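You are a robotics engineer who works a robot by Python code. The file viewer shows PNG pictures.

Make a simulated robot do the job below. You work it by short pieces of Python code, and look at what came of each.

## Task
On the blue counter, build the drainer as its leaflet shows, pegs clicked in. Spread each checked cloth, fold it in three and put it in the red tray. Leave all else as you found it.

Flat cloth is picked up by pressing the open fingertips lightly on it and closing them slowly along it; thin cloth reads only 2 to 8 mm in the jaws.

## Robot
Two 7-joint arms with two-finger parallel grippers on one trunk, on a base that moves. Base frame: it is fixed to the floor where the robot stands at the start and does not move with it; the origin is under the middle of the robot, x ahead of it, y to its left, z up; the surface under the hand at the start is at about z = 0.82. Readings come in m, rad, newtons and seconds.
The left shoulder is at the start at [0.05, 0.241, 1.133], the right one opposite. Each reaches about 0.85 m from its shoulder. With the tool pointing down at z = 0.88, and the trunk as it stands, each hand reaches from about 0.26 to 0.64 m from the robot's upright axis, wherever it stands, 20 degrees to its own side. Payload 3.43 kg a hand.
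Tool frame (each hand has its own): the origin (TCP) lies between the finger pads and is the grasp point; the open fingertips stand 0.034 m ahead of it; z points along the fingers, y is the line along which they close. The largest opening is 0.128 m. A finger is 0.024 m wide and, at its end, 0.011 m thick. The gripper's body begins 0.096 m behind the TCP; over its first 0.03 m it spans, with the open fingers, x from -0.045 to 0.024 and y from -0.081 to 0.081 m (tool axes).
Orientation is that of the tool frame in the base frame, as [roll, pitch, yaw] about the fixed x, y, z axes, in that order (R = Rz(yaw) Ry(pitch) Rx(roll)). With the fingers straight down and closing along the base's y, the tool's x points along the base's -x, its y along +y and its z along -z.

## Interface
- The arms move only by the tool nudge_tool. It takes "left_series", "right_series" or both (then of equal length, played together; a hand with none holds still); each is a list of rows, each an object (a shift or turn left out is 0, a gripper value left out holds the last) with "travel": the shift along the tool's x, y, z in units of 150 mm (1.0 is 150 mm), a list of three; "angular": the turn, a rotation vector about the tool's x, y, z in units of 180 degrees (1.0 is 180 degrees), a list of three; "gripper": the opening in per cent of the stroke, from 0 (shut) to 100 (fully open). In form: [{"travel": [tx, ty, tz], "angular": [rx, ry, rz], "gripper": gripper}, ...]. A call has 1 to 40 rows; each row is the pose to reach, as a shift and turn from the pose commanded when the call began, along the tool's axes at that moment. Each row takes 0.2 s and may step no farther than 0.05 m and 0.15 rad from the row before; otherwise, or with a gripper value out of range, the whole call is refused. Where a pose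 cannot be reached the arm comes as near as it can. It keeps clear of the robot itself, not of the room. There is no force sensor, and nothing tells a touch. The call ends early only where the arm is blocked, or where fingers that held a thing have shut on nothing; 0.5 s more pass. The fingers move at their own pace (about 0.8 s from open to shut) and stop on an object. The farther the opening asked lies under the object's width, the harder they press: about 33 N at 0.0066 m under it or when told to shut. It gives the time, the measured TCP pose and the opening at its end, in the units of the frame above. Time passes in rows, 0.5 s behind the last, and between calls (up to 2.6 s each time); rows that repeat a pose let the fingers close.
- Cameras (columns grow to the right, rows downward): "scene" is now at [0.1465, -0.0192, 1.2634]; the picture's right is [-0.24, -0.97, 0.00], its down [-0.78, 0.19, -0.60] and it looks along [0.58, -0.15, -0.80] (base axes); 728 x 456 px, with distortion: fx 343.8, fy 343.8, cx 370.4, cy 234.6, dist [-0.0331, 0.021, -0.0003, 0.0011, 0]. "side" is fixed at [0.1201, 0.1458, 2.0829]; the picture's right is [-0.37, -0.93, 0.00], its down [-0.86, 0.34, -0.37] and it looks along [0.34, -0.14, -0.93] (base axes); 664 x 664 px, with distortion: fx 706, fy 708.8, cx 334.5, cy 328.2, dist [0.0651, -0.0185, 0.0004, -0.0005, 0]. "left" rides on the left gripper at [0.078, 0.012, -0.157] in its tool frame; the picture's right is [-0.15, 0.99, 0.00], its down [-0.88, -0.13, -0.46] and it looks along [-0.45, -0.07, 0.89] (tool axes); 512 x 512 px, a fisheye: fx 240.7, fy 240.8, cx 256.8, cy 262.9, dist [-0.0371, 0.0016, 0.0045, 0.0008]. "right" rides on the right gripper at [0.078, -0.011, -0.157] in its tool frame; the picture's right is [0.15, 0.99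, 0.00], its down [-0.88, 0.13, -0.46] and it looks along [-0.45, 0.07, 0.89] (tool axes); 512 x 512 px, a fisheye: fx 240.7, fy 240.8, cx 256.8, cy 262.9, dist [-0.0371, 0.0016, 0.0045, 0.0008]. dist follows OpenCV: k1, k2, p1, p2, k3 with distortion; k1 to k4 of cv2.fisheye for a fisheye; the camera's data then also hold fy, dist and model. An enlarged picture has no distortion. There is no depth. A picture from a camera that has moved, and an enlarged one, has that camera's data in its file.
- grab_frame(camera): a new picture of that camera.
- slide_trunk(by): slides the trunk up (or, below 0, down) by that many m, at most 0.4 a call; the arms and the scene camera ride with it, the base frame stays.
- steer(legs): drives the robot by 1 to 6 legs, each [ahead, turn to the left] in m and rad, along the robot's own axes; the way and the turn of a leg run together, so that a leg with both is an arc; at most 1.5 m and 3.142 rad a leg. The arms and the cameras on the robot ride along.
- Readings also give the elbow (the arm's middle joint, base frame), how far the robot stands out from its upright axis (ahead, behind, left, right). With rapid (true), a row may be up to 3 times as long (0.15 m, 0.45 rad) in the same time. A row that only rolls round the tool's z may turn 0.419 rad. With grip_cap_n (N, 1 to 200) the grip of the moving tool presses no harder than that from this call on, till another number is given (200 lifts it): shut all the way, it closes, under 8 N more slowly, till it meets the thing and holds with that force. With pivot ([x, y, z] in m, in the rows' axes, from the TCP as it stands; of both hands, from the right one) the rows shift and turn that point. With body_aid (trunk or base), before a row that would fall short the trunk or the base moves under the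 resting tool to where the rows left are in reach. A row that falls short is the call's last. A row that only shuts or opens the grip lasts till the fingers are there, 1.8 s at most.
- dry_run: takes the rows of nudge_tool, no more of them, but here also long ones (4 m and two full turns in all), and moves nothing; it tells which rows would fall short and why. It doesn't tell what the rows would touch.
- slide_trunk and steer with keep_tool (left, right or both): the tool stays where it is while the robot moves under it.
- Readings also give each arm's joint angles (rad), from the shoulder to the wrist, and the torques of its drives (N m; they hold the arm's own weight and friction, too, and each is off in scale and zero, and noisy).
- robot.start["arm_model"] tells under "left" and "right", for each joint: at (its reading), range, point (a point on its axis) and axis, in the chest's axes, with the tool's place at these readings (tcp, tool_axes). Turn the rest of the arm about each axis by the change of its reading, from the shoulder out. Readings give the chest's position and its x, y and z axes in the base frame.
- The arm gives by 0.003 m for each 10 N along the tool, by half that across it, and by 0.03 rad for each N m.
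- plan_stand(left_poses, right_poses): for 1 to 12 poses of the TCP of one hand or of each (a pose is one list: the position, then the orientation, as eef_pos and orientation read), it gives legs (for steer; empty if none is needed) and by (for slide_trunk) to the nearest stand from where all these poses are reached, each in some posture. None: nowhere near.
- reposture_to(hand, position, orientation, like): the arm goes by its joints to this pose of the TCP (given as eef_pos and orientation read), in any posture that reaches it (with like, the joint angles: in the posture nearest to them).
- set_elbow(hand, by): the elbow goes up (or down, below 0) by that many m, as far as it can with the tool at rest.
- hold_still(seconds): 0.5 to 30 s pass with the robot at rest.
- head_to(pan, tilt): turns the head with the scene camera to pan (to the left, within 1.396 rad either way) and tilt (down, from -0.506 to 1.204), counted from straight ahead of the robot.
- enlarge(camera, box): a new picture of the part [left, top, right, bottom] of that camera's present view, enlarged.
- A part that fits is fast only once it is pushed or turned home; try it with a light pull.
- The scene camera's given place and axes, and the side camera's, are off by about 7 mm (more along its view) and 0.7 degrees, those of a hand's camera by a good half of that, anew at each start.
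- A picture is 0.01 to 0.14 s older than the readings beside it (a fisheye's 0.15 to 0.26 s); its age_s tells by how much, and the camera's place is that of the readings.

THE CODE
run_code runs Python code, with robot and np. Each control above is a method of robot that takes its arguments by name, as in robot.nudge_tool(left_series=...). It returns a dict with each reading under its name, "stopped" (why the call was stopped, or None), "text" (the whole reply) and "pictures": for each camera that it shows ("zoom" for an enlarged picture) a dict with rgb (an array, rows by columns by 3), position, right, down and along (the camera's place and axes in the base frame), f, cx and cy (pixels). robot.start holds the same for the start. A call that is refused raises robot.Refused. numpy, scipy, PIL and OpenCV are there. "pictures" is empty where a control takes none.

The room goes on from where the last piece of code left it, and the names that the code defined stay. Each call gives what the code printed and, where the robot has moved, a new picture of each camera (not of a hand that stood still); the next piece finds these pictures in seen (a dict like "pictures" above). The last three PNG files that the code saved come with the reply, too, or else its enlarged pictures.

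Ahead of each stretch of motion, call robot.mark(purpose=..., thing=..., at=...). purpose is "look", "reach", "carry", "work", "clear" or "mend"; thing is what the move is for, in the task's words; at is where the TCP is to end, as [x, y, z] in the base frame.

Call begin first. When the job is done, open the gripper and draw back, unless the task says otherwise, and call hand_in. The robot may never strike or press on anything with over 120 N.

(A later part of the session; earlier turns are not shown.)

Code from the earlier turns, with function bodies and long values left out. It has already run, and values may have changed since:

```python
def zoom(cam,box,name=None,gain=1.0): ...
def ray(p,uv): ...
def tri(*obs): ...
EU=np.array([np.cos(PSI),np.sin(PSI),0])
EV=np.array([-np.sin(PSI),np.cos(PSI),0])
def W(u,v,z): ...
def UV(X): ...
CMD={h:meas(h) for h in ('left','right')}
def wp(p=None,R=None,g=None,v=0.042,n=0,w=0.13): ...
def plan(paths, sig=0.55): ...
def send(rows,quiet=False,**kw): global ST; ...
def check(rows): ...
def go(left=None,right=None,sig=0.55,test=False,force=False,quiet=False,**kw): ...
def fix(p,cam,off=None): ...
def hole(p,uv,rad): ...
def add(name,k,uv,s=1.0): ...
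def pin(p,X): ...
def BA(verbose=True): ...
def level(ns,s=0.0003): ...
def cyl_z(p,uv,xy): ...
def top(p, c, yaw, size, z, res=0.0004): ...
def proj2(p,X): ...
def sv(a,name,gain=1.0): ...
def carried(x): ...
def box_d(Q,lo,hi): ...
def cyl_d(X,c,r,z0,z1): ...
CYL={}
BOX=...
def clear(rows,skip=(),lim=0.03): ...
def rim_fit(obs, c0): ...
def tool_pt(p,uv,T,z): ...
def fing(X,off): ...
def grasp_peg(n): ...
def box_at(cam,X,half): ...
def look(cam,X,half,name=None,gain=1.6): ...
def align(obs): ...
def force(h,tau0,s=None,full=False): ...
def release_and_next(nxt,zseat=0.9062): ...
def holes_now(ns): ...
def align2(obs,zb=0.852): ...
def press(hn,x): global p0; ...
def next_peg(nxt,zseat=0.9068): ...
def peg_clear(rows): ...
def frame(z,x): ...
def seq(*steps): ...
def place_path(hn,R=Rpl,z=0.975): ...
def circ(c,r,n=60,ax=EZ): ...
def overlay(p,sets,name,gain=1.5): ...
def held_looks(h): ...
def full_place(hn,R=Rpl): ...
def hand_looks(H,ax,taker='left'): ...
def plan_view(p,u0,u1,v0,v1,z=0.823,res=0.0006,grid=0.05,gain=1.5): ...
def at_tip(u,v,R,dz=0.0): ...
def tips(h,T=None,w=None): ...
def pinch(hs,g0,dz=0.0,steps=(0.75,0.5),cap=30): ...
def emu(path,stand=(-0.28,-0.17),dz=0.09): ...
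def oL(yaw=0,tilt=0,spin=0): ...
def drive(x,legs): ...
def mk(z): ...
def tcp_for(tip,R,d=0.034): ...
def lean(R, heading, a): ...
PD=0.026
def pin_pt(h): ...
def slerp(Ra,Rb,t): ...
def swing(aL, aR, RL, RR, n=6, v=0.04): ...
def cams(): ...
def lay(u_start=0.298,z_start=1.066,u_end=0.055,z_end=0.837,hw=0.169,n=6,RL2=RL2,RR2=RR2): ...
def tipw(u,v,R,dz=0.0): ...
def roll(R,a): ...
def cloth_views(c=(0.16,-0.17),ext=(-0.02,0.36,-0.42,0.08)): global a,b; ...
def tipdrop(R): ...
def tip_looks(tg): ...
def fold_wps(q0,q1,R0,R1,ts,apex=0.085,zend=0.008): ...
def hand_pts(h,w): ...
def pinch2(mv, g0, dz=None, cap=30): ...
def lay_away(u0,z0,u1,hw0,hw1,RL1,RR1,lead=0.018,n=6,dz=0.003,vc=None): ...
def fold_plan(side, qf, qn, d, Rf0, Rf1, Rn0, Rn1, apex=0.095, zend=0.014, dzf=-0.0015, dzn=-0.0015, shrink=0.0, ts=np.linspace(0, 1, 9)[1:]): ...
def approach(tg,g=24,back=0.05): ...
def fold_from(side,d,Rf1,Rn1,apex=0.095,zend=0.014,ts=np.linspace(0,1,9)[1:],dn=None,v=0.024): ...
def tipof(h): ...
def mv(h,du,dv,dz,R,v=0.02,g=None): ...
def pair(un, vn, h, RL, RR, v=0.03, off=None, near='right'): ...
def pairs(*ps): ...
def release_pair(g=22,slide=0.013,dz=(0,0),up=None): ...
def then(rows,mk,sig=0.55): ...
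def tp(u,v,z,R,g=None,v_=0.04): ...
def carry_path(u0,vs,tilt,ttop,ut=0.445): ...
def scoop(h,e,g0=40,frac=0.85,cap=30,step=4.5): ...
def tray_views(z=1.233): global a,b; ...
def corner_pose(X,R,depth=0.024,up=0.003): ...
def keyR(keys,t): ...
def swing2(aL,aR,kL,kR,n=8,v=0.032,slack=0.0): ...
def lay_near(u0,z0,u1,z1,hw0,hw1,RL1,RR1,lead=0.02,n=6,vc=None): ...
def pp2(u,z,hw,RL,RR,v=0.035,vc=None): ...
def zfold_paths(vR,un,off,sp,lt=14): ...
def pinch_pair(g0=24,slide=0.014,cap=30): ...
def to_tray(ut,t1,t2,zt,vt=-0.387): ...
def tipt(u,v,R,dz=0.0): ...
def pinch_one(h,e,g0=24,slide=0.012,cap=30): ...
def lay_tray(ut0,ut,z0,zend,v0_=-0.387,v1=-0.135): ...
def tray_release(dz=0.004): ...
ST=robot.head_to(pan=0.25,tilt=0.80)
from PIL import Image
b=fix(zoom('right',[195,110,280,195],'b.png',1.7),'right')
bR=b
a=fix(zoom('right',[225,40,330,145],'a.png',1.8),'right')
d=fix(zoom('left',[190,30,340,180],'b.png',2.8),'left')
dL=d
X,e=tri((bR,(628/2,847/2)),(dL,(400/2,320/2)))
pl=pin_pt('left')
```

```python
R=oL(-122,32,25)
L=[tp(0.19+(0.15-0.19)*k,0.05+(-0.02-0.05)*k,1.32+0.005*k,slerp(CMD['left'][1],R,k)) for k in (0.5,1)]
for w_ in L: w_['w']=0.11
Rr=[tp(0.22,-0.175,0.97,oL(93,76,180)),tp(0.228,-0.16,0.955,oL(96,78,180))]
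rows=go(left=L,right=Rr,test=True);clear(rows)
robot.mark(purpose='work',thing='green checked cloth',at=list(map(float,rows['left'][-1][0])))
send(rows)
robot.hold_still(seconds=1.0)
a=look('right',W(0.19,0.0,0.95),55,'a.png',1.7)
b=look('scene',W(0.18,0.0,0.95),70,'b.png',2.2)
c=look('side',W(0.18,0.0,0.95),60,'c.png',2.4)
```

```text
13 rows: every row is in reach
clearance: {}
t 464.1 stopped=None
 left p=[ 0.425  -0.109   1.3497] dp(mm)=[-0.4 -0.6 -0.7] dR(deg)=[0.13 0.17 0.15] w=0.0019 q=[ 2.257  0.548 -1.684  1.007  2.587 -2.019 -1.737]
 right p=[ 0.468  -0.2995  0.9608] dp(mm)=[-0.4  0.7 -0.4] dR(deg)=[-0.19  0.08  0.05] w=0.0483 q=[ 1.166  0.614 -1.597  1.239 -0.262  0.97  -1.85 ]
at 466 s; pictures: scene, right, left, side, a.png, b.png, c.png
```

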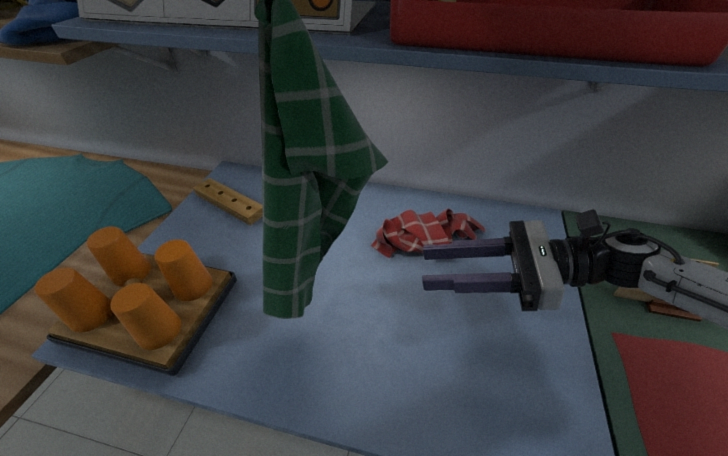

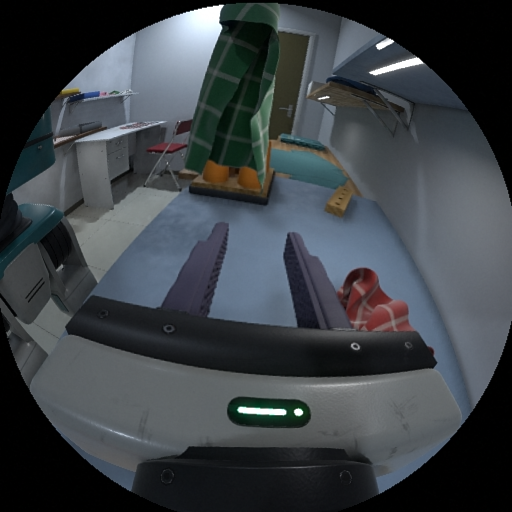

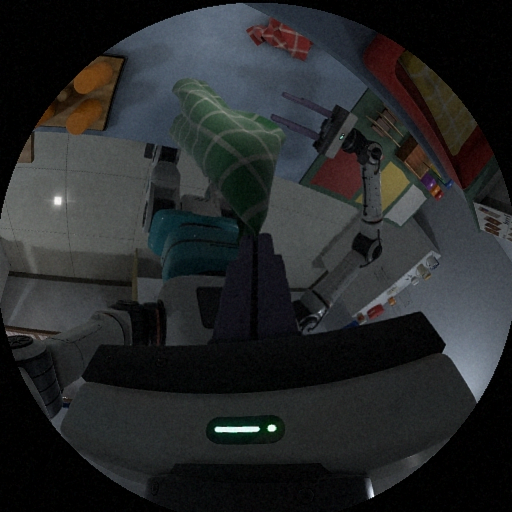

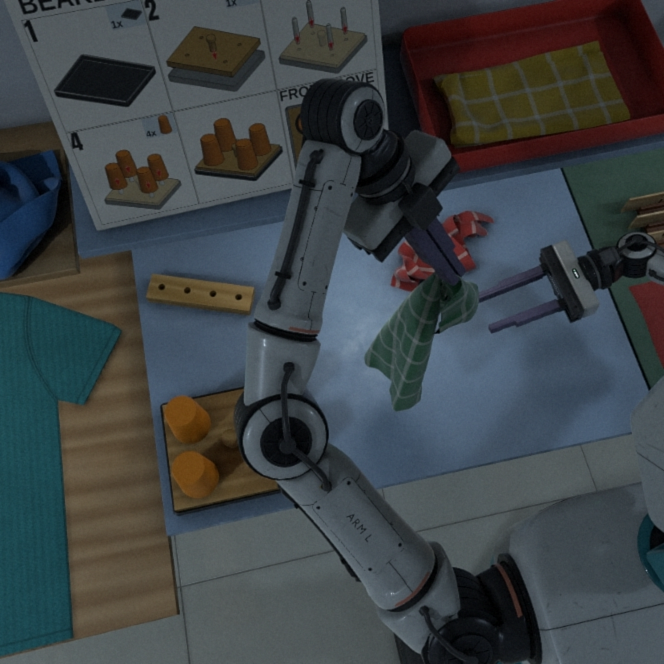

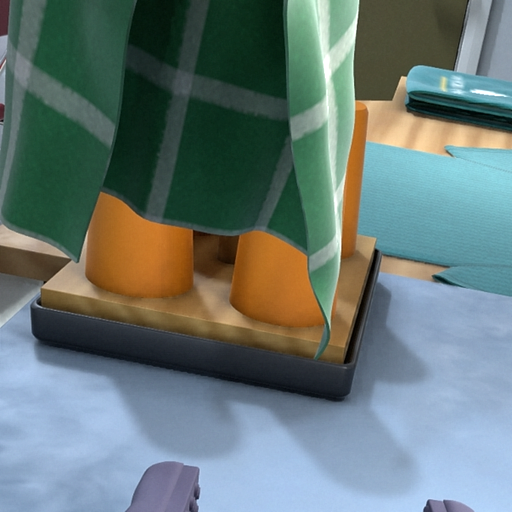

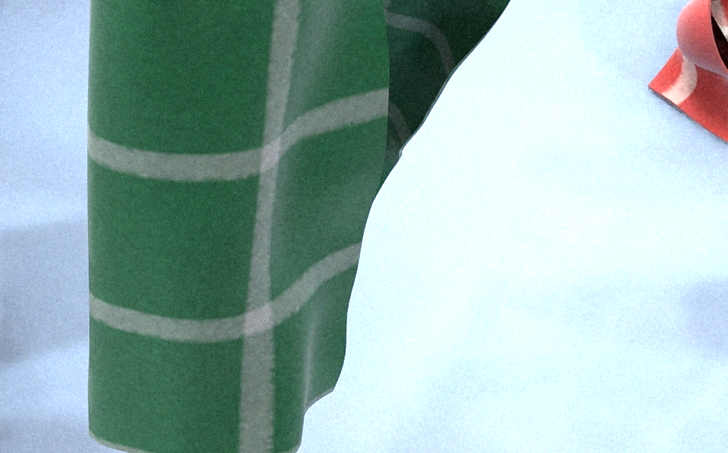

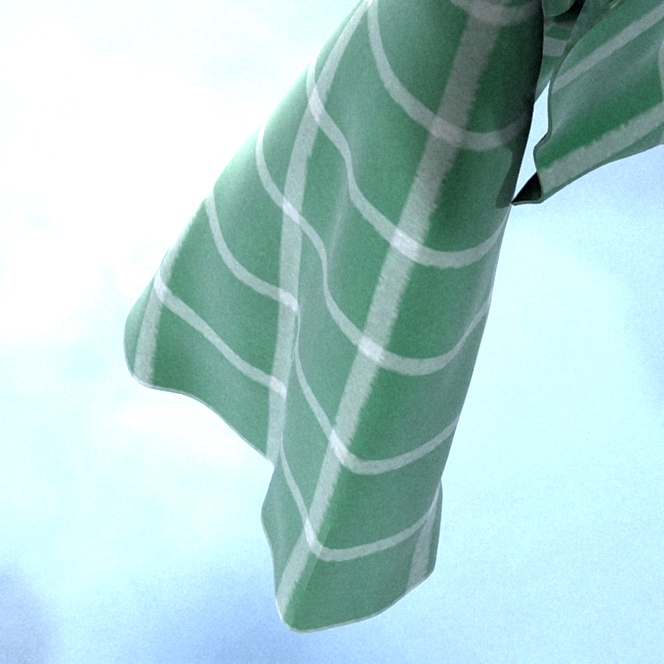

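```python
aE=a
pl=pin_pt('left');print('pin',UV(pl))
d=fix(zoom('left',[160,60,250,150],'b.png',2.6),'left')
o,dd=ray(aE,(316,358));S=[]
for vv in np.arange(-0.04,0.081,0.01):
    t=(vv-UV(o)[1])/(dd@EV);Y=o+t*dd;S.append(Y);print(np.round(UV(Y),3),round(np.linalg.norm(Y-pl),3),np.round(proj2(d,np.array([Y]))[0]),np.round(proj2(b,np.array([Y]))[0]))
overlay(d,[S],'b.png',2.6)
Image.open('b.png').resize((1024,1024),Image.LANCZOS).save('b.png')
```

```text
pin [ 0.1511 -0.0182  1.3284]
[ 0.215 -0.04   0.945] 0.389 [365. 250.] [535. 172.]
[ 0.214 -0.03   0.941] 0.393 [347. 240.] [504. 177.]
[ 0.214 -0.02   0.936] 0.397 [329. 229.] [473. 181.]
[ 0.213 -0.01   0.932] 0.401 [311. 219.] [442. 186.]
[ 0.212 -0.     0.928] 0.406 [292. 208.] [412. 191.]
[0.212 0.01  0.924] 0.41 [273. 197.] [383. 195.]
[0.211 0.02  0.919] 0.415 [254. 186.] [354. 200.]
[0.21  0.03  0.915] 0.42 [235. 174.] [325. 204.]
[0.209 0.04  0.911] 0.426 [215. 163.] [297. 209.]
[0.209 0.05  0.907] 0.431 [195. 151.] [269. 213.]
[0.208 0.06  0.902] 0.437 [175. 139.] [241. 217.]
[0.207 0.07  0.898] 0.443 [154. 127.] [214. 221.]
[0.207 0.08  0.894] 0.449 [134. 115.] [188. 226.]
at 466 s; pictures: b.png
```

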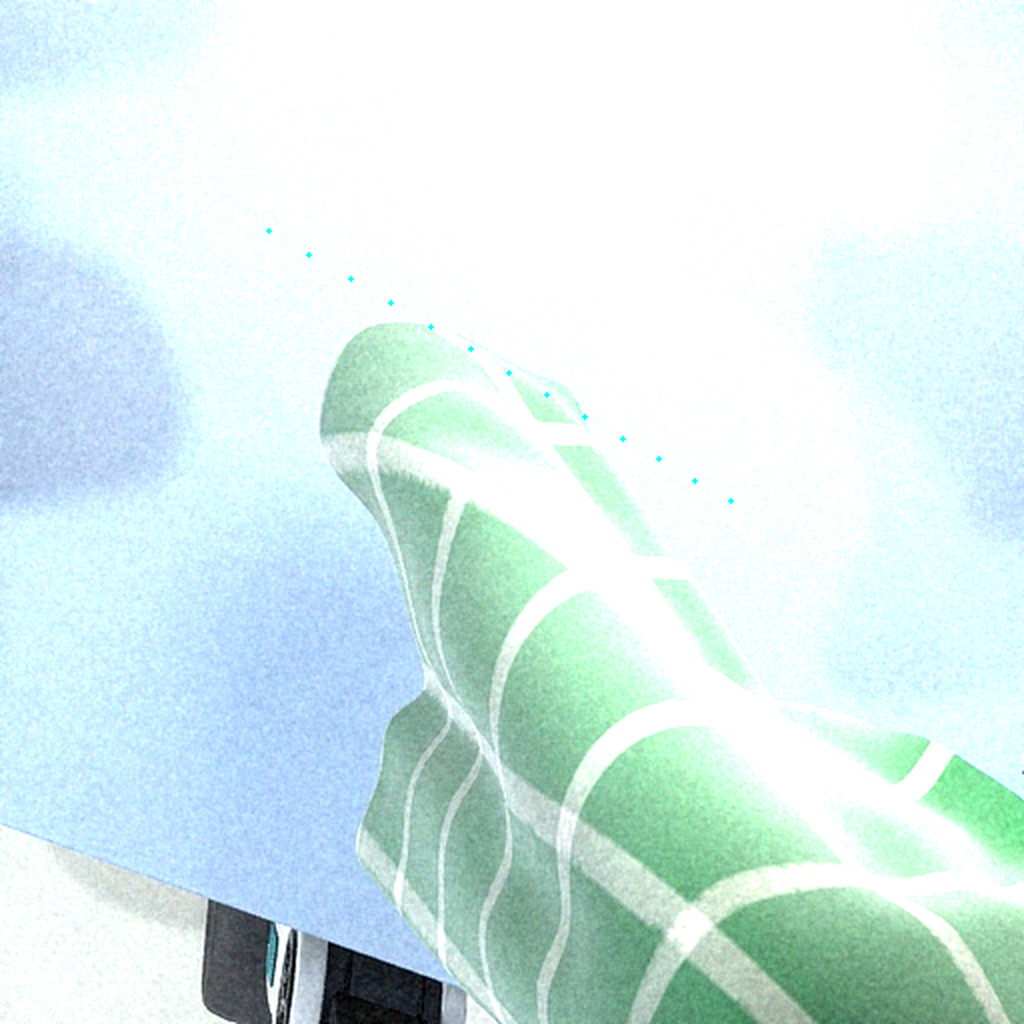

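```python
XE=W(0.213,0.006,0.925);R=oL(95,80,180)
pE=corner_pose(XE,R,depth=0.024,up=0.005)
rows=go(right=[wp(pE-0.06*R[:,2],R,34,v=0.035)],test=True);clear(rows)
robot.mark(purpose='reach',thing='green checked cloth',at=list(map(float,pE)))
send(rows)
a=look('right',XE,45,None,1.7);b=look('scene',XE,55,None,2.2)
overlay(a,[tips('right',(pE,R)),[XE]],'a.png',1.7);overlay(b,[tips('right',(pE,R)),[XE]],'b.png',2.2)
```

```text
6 rows: every row is in reach
clearance: {}
t 467.7 stopped=None
 left p=[ 0.4249 -0.1087  1.3496] dp(mm)=[-0.5 -0.3 -0.8] dR(deg)=[0.22 0.21 0.33] w=0.0019 q=[ 2.257  0.55  -1.682  1.009  2.585 -2.019 -1.733]
 right p=[ 0.4758 -0.1724  0.9418] dp(mm)=[-0.6  0.9 -0.4] dR(deg)=[-0.01  0.04  0.08] w=0.0431 q=[ 1.101  0.342 -1.593  1.162 -0.251  0.761 -1.871]
at 468 s; pictures: scene, right, side, a.png, b.png
```

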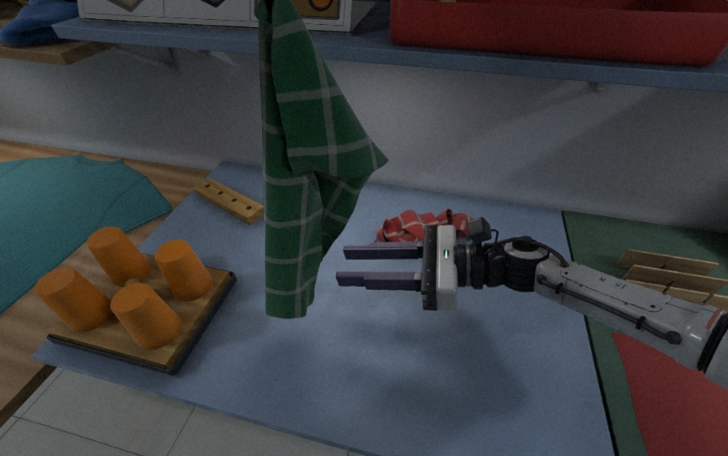

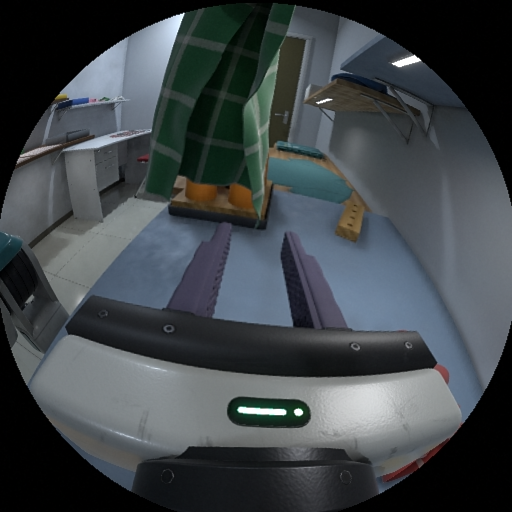

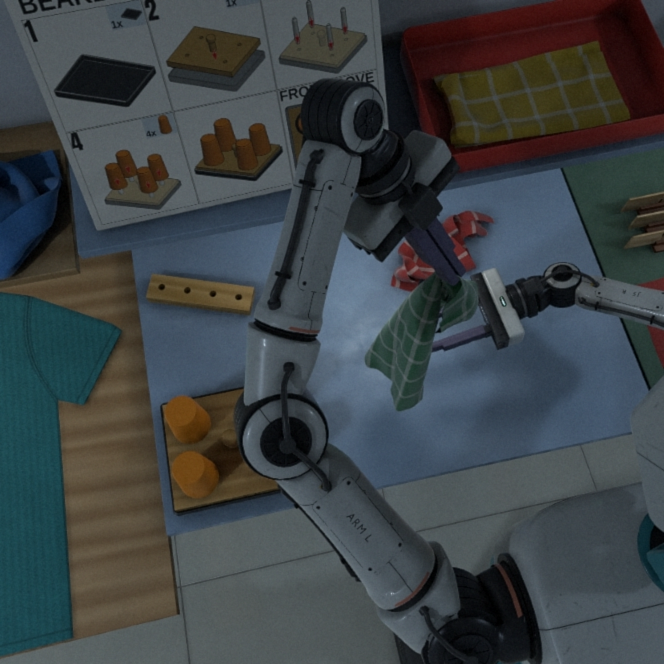

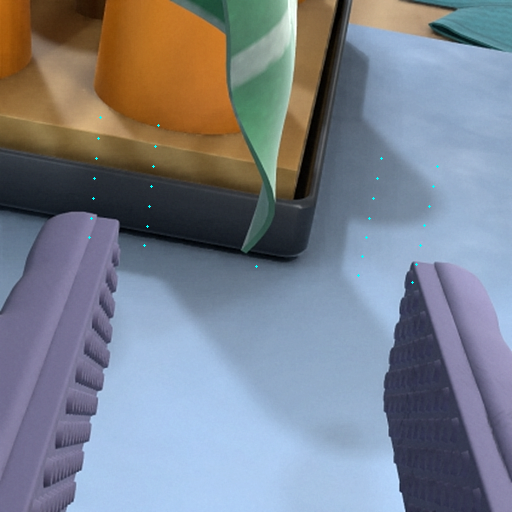

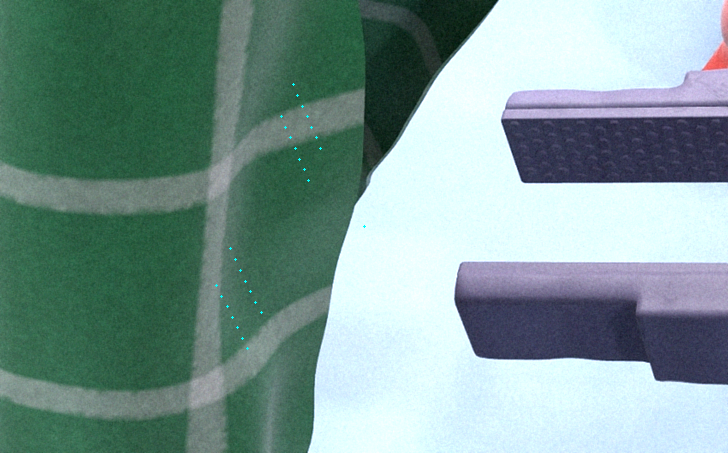

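```python
X,e=tri((aE,(316,358)),(a,(245,252)));print(UV(X),e,np.linalg.norm(X-pl))
X2,e=tri((aE,(316,358)),(a,(245,252)),(d,(282,194)));print(UV(X2),e,np.linalg.norm(X2-pl))
print(proj2(b,np.array([X,X2])))
```

```text
[0.2102 0.0234 0.9179] [0.0005, 0.0005] 0.4168471956290605
[0.2125 0.0065 0.926 ] [0.0009, 0.0021, 0.0025] 0.4078192128586204
[[297.0654 240.0506]
 [361.082  224.6776]]
at 468 s; pictures: none, as the robot has not moved
```

```python
XE=W(0.212,0.016,0.921);R=oL(95,80,180)
pE=corner_pose(XE,R,depth=0.024,up=0.004)
rows=plan({'right':[wp(pE,R,30,v=0.025)]})
rows['right']+=[(pE,R,0)]*2
print(check(rows))
robot.mark(purpose='reach',thing='green checked cloth',at=list(map(float,pE)))
send(rows,grip_cap_n=30)
a=look('right',XE,45,'a.png',1.7);b=look('scene',XE,55,'b.png',2.2)
```

```text
every row is in reach
t 470.1 stopped=None
 left p=[ 0.4249 -0.1086  1.3496] dp(mm)=[-0.5 -0.2 -0.8] dR(deg)=[0.22 0.21 0.33] w=0.0019 q=[ 2.255  0.55  -1.682  1.009  2.585 -2.019 -1.733]
 right p=[ 0.4806 -0.1041  0.9261] dp(mm)=[-0.6  0.3 -0.6] dR(deg)=[-0.01  0.07  0.02] w=0.0017 q=[ 1.061  0.145 -1.581  1.005 -0.279  0.719 -1.876]
at 470 s; pictures: scene, right, side, a.png, b.png
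```

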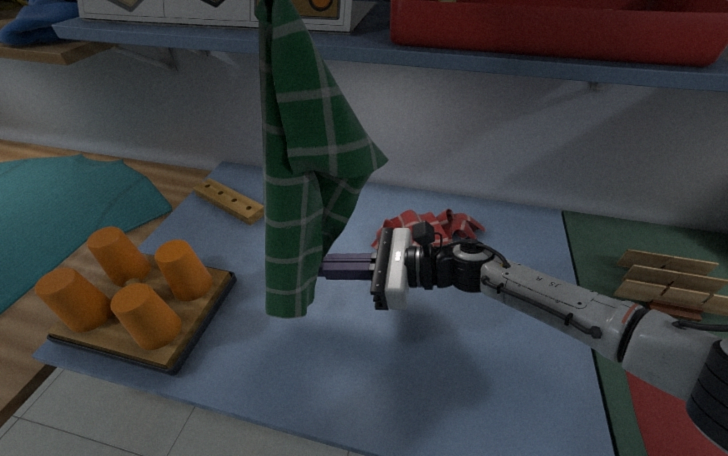

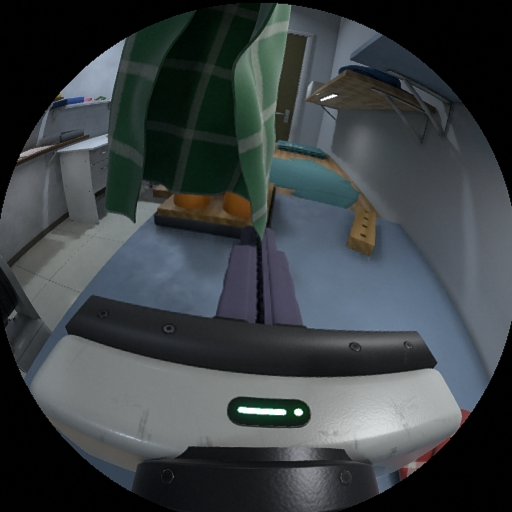

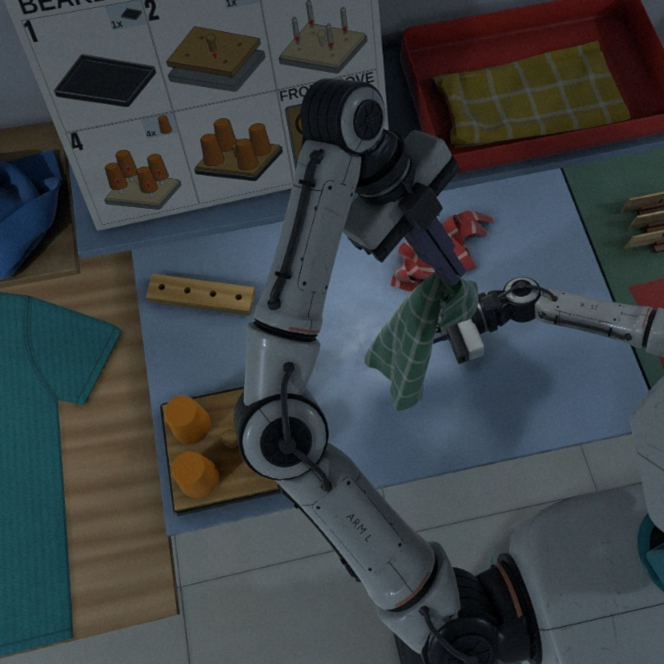

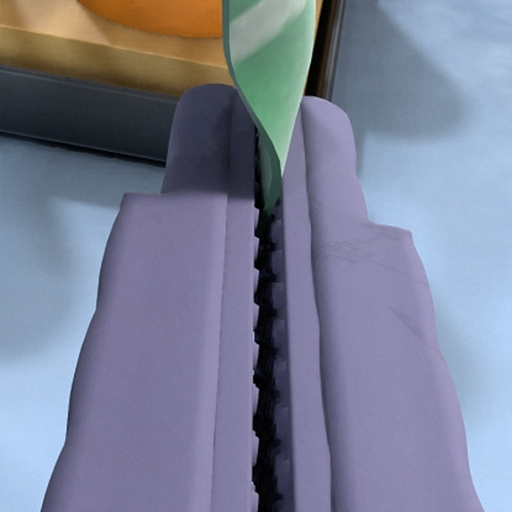

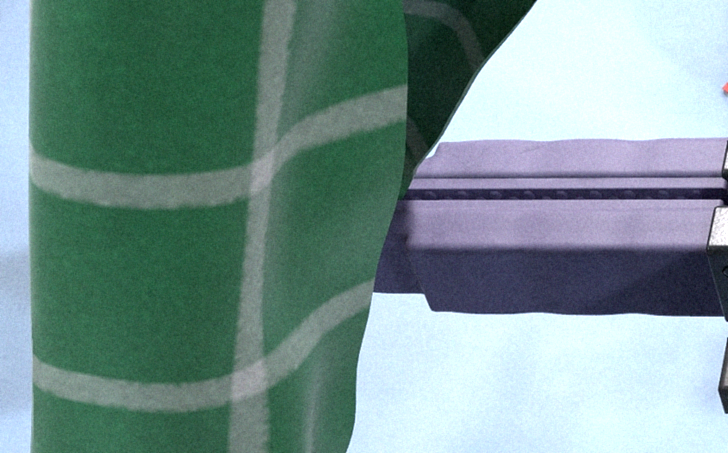

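```python
aL=W(0.13,0.02,1.10);aR=W(0.20,-0.21,1.315)
sw=swing2(aL,aR,[(0.5,oL(-95,42,8)),(1,oL(-75,58,0))],[(0.45,oL(85,55,180)),(1,oL(50,30,180))],n=8,v=0.034,slack=0.05)
rows=go(test=True,**sw);clear(rows)
for k in (0,3,5,7): print(np.round(UV(sw['left'][k]['p']),3),np.round(UV(sw['right'][k]['p']),3))
def mk2():
    return {'left':[tp(0.10,0.04,1.06,oL(-66,68,0),38),tp(0.07,0.0,0.99,oL(-55,76,0))],
            'right':[tp(0.205,-0.22,1.322,oL(5,18,180)),tp(0.21,-0.225,1.325,oL(-42,14,180))]}
r0={h:rows[h]+[(rows[h][-1][0],rows[h][-1][1],38 if h=='left' else None)] for h in rows}
r1=then(r0,mk2)
print(len(r1['left']),check(r1));clear(r1)
```

```text
17 rows: every row is in reach
clearance: {'r:shelf': (0.016, 8)}
[0.134 0.035 1.339] [ 0.232 -0.058  0.961]
[0.099 0.097 1.252] [ 0.245 -0.188  1.116]
[0.103 0.089 1.18 ] [ 0.227 -0.224  1.23 ]
[0.124 0.041 1.114] [ 0.192 -0.22   1.338]
33 every row is in reach
clearance: {'r:shelf': (0.016, 8)}
at 470 s; pictures: scene, side
```

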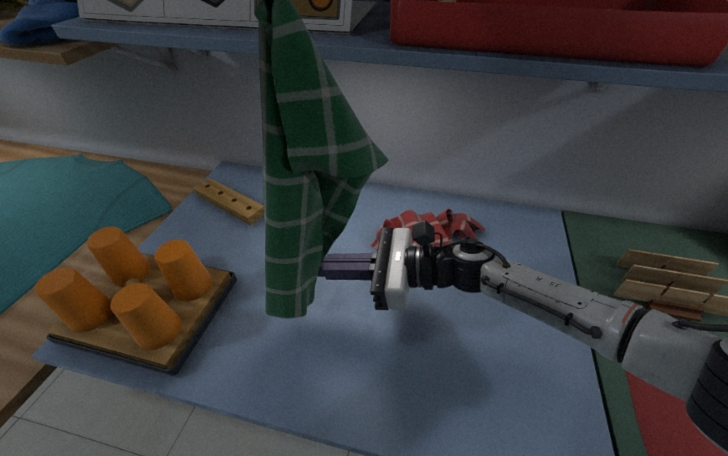

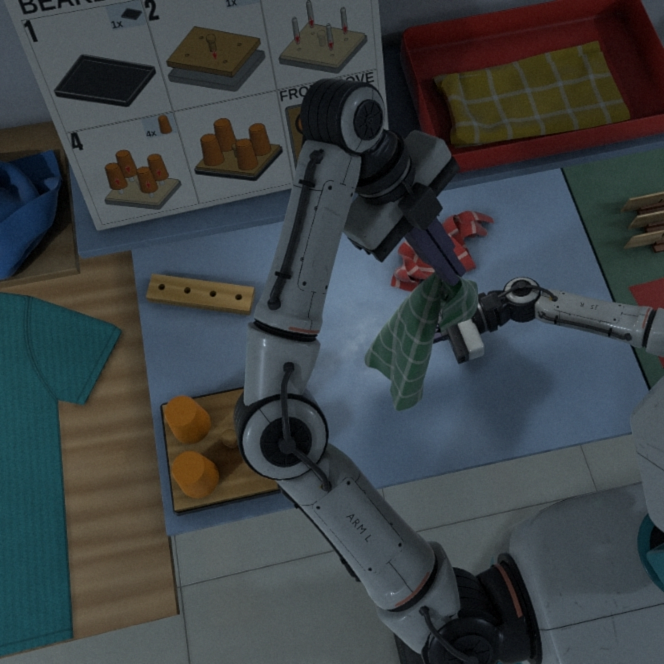

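```python
sw=swing2(aL,aR,[(0.5,oL(-95,42,8)),(1,oL(-75,58,0))],[(0.45,oL(82,55,180)),(1,oL(50,30,180))],n=8,v=0.034,slack=0.05)
for k in range(8):
    s_=np.sin(np.pi*(k+1)/8);sw['right'][k]['p']=sw['right'][k]['p']-0.055*s_*EU;sw['left'][k]['p']=sw['left'][k]['p']+0.015*s_*EU
rows=go(test=True,**sw);clear(rows)
d_=[np.linalg.norm((a_[0]+PD*a_[1][:,2])-(b_[0]+PD*b_[1][:,2])) for a_,b_ in zip(rows['left'],rows['right'])];print(np.round(d_,3),np.linalg.norm(pin_pt('left')-pin_pt('right')))
robot.mark(purpose='work',thing='green checked cloth',at=list(map(float,rows['right'][-1][0])))
send(rows)
```

```text
17 rows: every row is in reach
clearance: {}
[0.407 0.391 0.375 0.357 0.341 0.325 0.312 0.3   0.291 0.285 0.284 0.286 0.291 0.299 0.308 0.318 0.323] 0.41352766902432536
t 474.6 stopped=None
 left p=[ 0.3984 -0.0558  1.1125] dp(mm)=[-0.8 -0.  -1.3] dR(deg)=[-0.09 -0.06  0.21] w=0.0019 q=[ 2.075  1.541 -2.033  2.105  2.416 -0.918 -1.025]
 right p=[ 0.4254 -0.3246  1.3367] dp(mm)=[ 0.7 -0.2 -0.8] dR(deg)=[ 0.14 -0.13 -0.03] w=0.0017 q=[ 2.656  0.44  -2.061  1.496 -0.649  1.218  0.019]
at 475 s; pictures: scene, right, left, side
```

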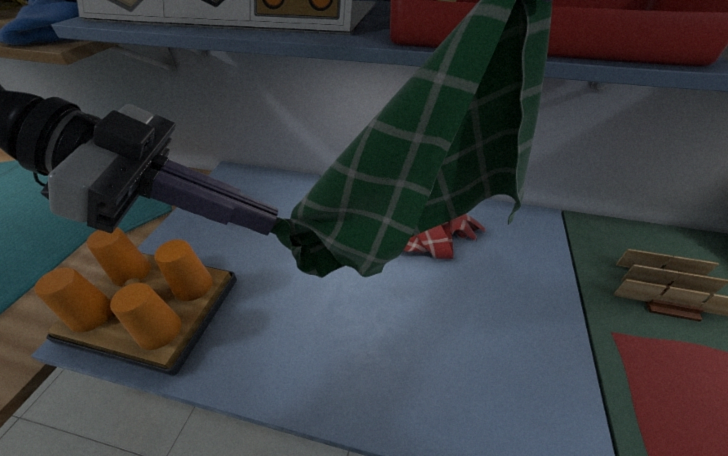

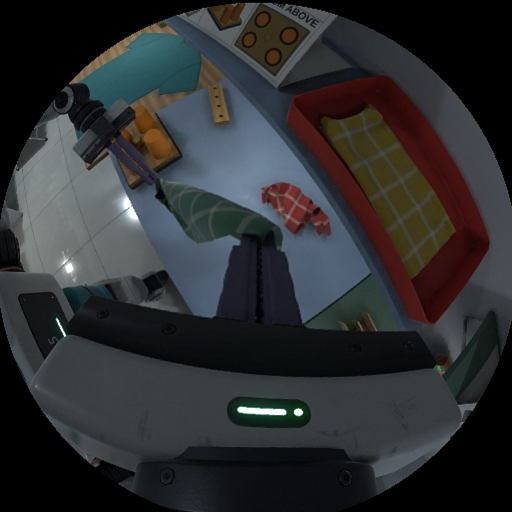

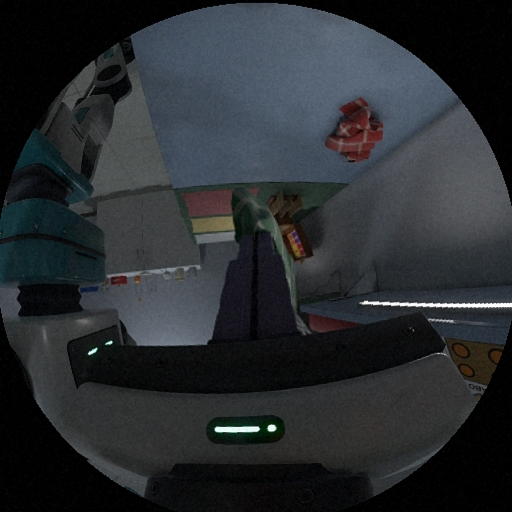

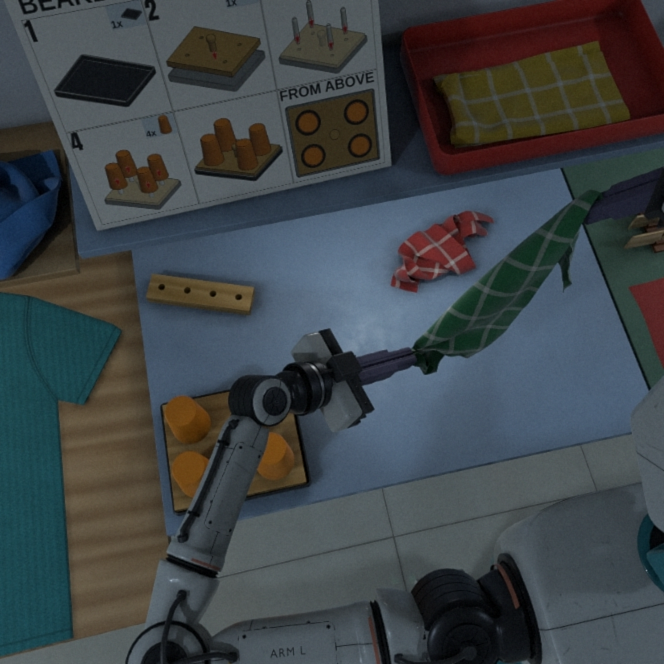

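```python
def mk2():
    return {'left':[tp(0.10,0.025,1.06,oL(-66,68,0),38),tp(0.075,-0.02,0.99,oL(-52,76,0))],
            'right':[tp(0.205,-0.22,1.322,oL(10,20,180)),tp(0.21,-0.225,1.325,oL(-25,14,180))]}
r0={'left':[(*CMD['left'],38)],'right':[(*CMD['right'],None)]}
r1=then(r0,mk2)
print(len(r1['left']),check(r1));clear(r1)
robot.mark(purpose='reach',thing='green checked cloth',at=list(map(float,r1['left'][-1][0])))
send(r1)
robot.hold_still(seconds=1.0)
a=look('left',W(0.2,-0.22,0.97),60,'a.png',2.6)
b=look('scene',W(0.2,-0.22,1.0),120,'b.png',2.2)
c=look('side',W(0.2,-0.22,0.98),70,'c.png',2.4)
```

```text
14 every row is in reach
clearance: {}
t 482.9 stopped=None
 left p=[ 0.3268 -0.0836  0.9962] dp(mm)=[-0.  -0.5 -1.1] dR(deg)=[-0.06 -0.31 -0.17] w=0.0483 q=[-0.719  0.571  0.344  2.436  1.691 -0.789 -1.061]
 right p=[ 0.4365 -0.3282  1.3541] dp(mm)=[ 0.5 -0.  -0. ] dR(deg)=[-0.16 -0.28  0.08] w=0.0017 q=[ 2.609 -0.014 -2.152  0.948 -0.688  1.754  1.178]
at 486 s; pictures: scene, right, left, side, a.png, b.png, c.png
```

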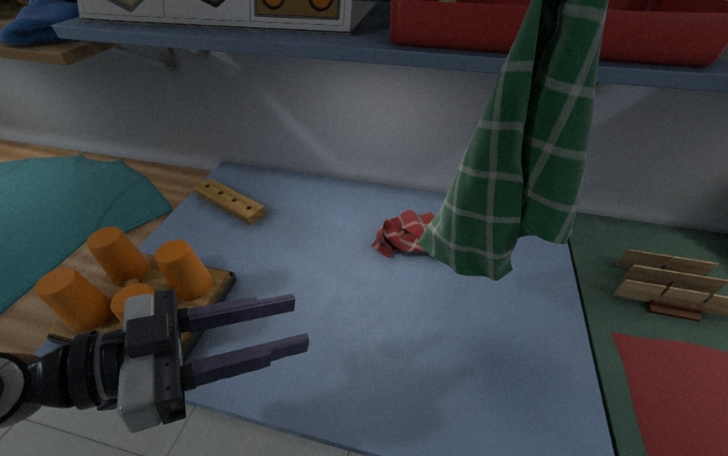

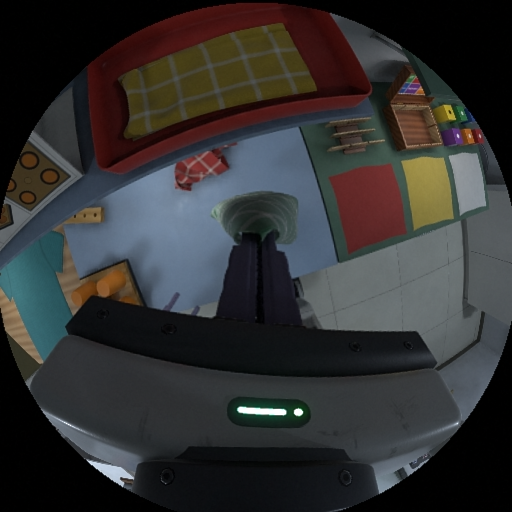

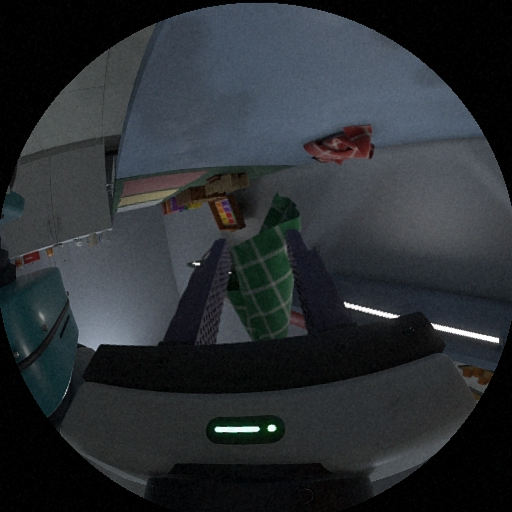

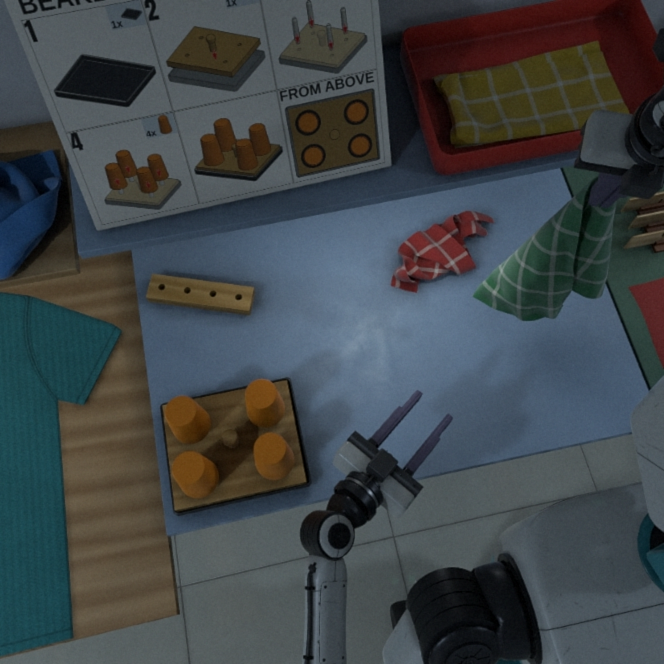

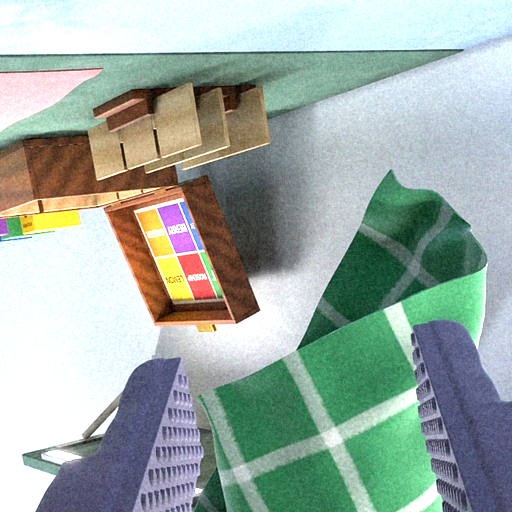

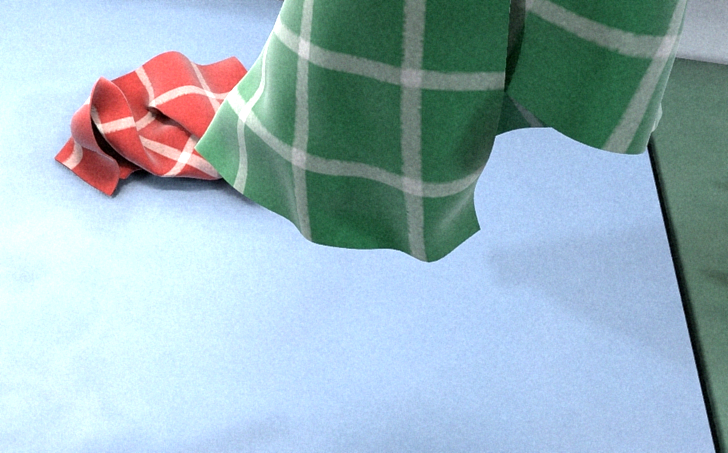

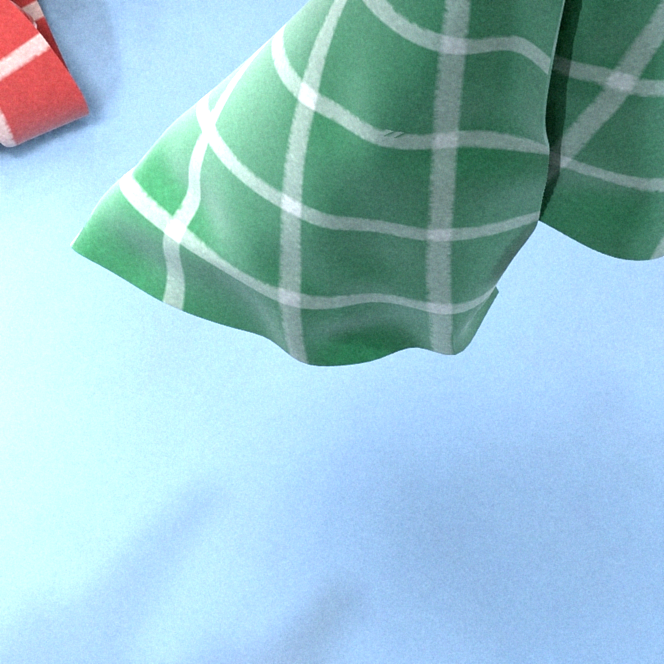

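```python
pr=pin_pt('right');print(UV(pr))
D,e=tri((b,(480,230)),(c,(498,291)),(a,(199,396)));print('D',UV(D),e,np.linalg.norm(D-pr))
D1,e=tri((b,(421,260)),(c,(441,352)),(a,(287,356)));print('stripe1',UV(D1),e,np.linalg.norm(D1-D))
D2,e=tri((b,(307,238)),(c,(297,360)),(a,(392,306)));print('stripe2',UV(D2),e,np.linalg.norm(D2-D1))
D3,e=tri((b,(480,176)),(c,(500,283)),(a,(222,480)));print('long1',UV(D3),e,np.linalg.norm(D3-D))
D3,e=tri((b,(480,176)),(a,(222,480)));print('long1',UV(D3),e,np.linalg.norm(D3-D))
o,dd=ray(a,(391,170));
for t in np.arange(0.4,0.62,0.03): Y=o+t*dd;print(np.round(UV(Y),3),round(np.linalg.norm(Y-pr),3))
print(robot.start['arm_model']['right'] if len(str(robot.start['arm_model']['right']))<1500 else str(robot.start['arm_model']['right'])[:1500])
```

```text
[ 0.2091 -0.2246  1.3289]
D [ 0.1851 -0.2632  1.0256] [0.0018, 0.0025, 0.0041] 0.30665755559614616
stripe1 [ 0.1915 -0.2383  1.0044] [0.009, 0.0156, 0.0241] 0.033298433808855575
stripe2 [ 0.2096 -0.1904  0.985 ] [0.0108, 0.0217, 0.0317] 0.054803676982715
long1 [ 0.177  -0.2489  1.0652] [0.0019, 0.0018, 0.0006] 0.0428680074342175
long1 [ 0.1781 -0.2507  1.0656] [0.0005, 0.0005] 0.042480056504046584
[ 0.228 -0.154  0.934] 0.401
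[ 0.248 -0.176  0.932] 0.401
[ 0.268 -0.198  0.931] 0.403
[ 0.288 -0.221  0.929] 0.408
[ 0.307 -0.243  0.927] 0.414
[ 0.327 -0.266  0.925] 0.423
[ 0.347 -0.288  0.923] 0.433
[ 0.367 -0.31   0.922] 0.445
{'at': [2.056, 0.83235, -1.66661, 1.94604, -1.17024, 1.69332, -2.01795], 'range': [[-1.15192, 2.96706], [-0.40143, 2.56563], [-2.56563, 2.56563], [0.03491, 2.51327], [-2.86234, 2.86234], [-2.00713, 2.00713], [-3.00197, 3.00197]], 'point': [[0.05, -0.1768, 0.0], [0.05, -0.2412, 0.0], [0.1054, -0.3099, 0.0292], [0.2485, -0.457, 0.1025], [0.3059, -0.38, 0.1223], [0.3934, -0.1975, 0.1479], [0.3935, -0.1973, 0.0929]], 'axis': [[0.0, -1.0, 0.0], [0.4664, 0.0, -0.8846], [0.5955, -0.7395, 0.314], [-0.4017, 0.0644, 0.9135], [0.4291, 0.8945, 0.1256], [-0.9016, 0.4325, -0.0001], [0.0016, 0.0031, -1.0]], 'slides': [False, False, False, False, False, False, False], 'tcp': [0.3938, -0.1968, -0.0881], 'tool_axes': [[-1.0, 0.0001, -0.0016], [0.0001, 1.0, 0.0031], [0.0016, 0.0031, -1.0]]}
at 486 s; pictures: none, as the robot has not moved
```

```python
D,e=tri((b,(480,230)),(c,(498,291)));print('D',UV(D),e,np.linalg.norm(D-pr),proj2(a,np.array([D])))
D1,e=tri((b,(421,260)),(c,(441,352)),(a,(210,392)));print('stripe1',UV(D1),e,np.linalg.norm(D1-D),np.linalg.norm(D1-pr))
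D2,e=tri((b,(307,238)),(c,(297,360)),(a,(290,355)));print('stripe2',UV(D2),e,np.linalg.norm(D2-D1),np.linalg.norm(D2-pr))
D3,e=tri((b,(240,190)),(c,(174,305)),(a,(392,306)));print('stripe3',UV(D3),e,np.linalg.norm(D3-D2),np.linalg.norm(D3-pr))
D4,e=tri((b,(196,149)),(c,(72,248)),(a,(487,262)));print('tip',UV(D4),e,np.linalg.norm(D4-D3),np.linalg.norm(D4-pr))
a0,b0,c0=a,b,c
b=fix(zoom('scene',[380,0,728,218],'b.png',2.4),'scene')
c=fix(zoom('side',[460,170,630,340],'c.png',2.4),'side')
a=fix(zoom('left',[185,180,355,350],'a.png',2.4),'left')
Image.open('a.png').rotate(180).resize((900,900),Image.LANCZOS).save('a.png')
```

```text
D [ 0.1877 -0.2627  1.0247] [0.0002, 0.0002] 0.30727538451798003 [[211.8606 394.1284]]
stripe1 [ 0.1725 -0.2395  1.0189] [0.0016, 0.0004, 0.0016] 0.028387203753492338 0.31252340506158766
stripe2 [ 0.1872 -0.1949  1.0033] [0.0023, 0.0022, 0.0045] 0.04950195434531192 0.3276798410121939
stripe3 [ 0.2217 -0.1636  0.9883] [0.0022, 0.0027, 0.0048] 0.048933321305168316 0.34627961408247093
tip [ 0.2554 -0.1384  0.9757] [0.0023, 0.0026, 0.0047] 0.04389550181533739 0.36647596932264304
at 486 s; pictures: b.png, c.png, a.png
```

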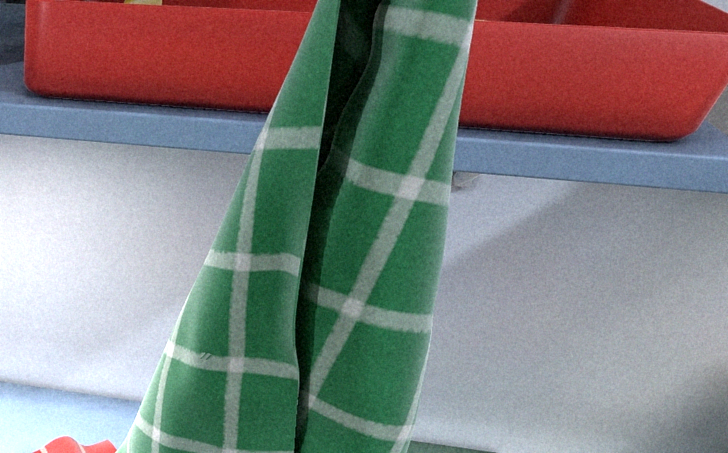

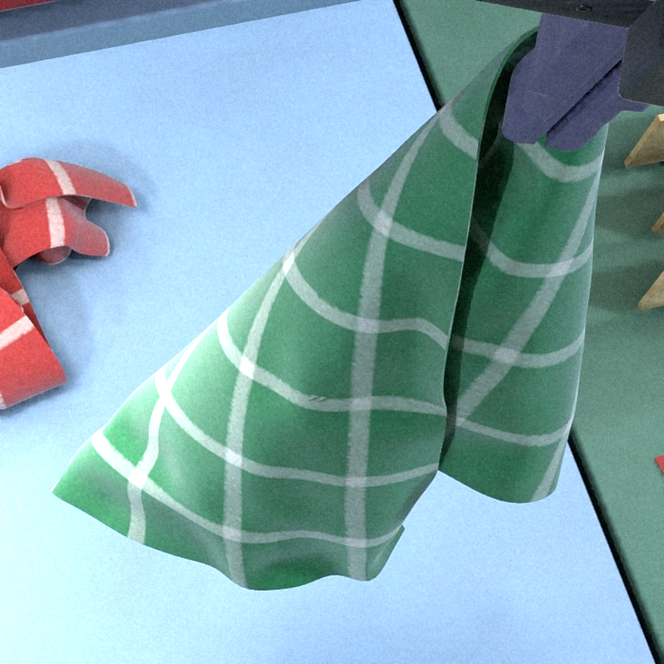

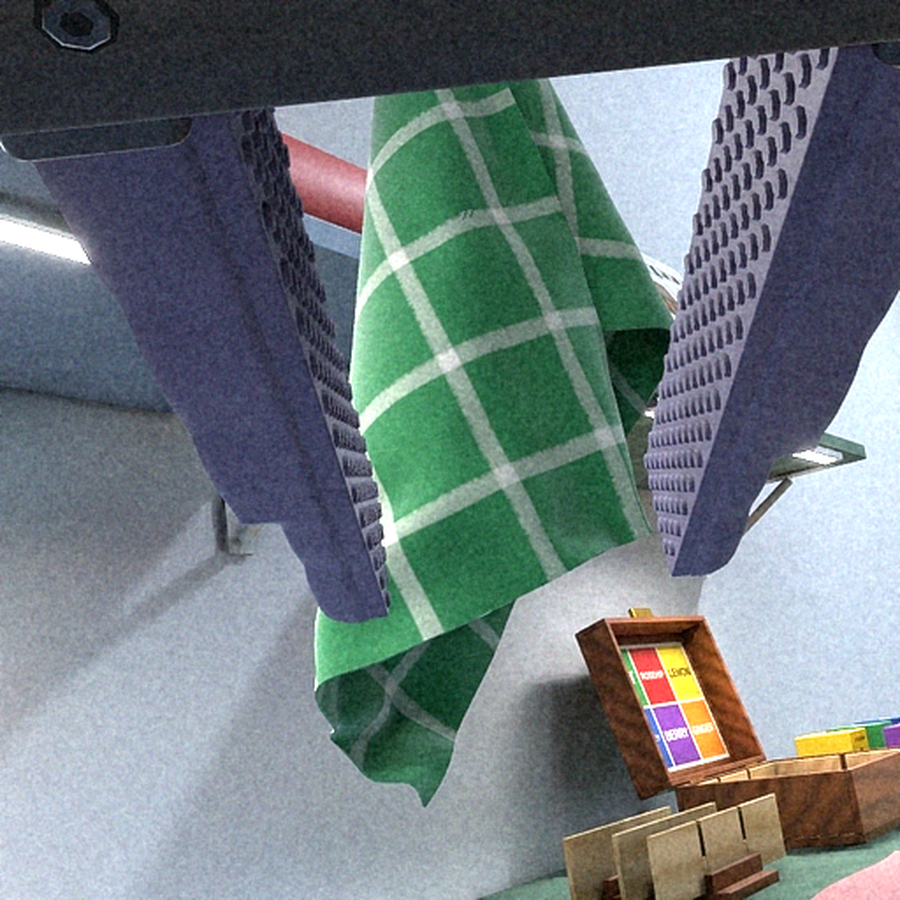

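```python
Rr=[tp(0.20,-0.228,1.325,oL(12,14,180)),tp(0.19,-0.23,1.325,oL(49,14,180)),tp(0.18,-0.232,1.325,oL(86,14,180)),tp(0.17,-0.235,1.325,oL(122,14,180))]
for w_ in Rr: w_['w']=0.14
L=[tp(0.10,-0.025,1.0,oL(-60,78,0)),tp(0.135,-0.04,1.01,oL(-69,80,0)),tp(0.17,-0.06,1.018,oL(-78,82,0)),tp(0.198,-0.105,1.025,oL(-86,84,0),36)]
rows=go(left=L,right=Rr,test=True);clear(rows)
print(ST['left_elbow'] if 'left_elbow' in ST else [k for k in ST.keys()])
```

```text
21 rows: every row is in reach
clearance: {'l:GNR': (0.017, 9)}
[-0.064, 0.219, 1.017]
at 486 s; pictures: scene, side
```

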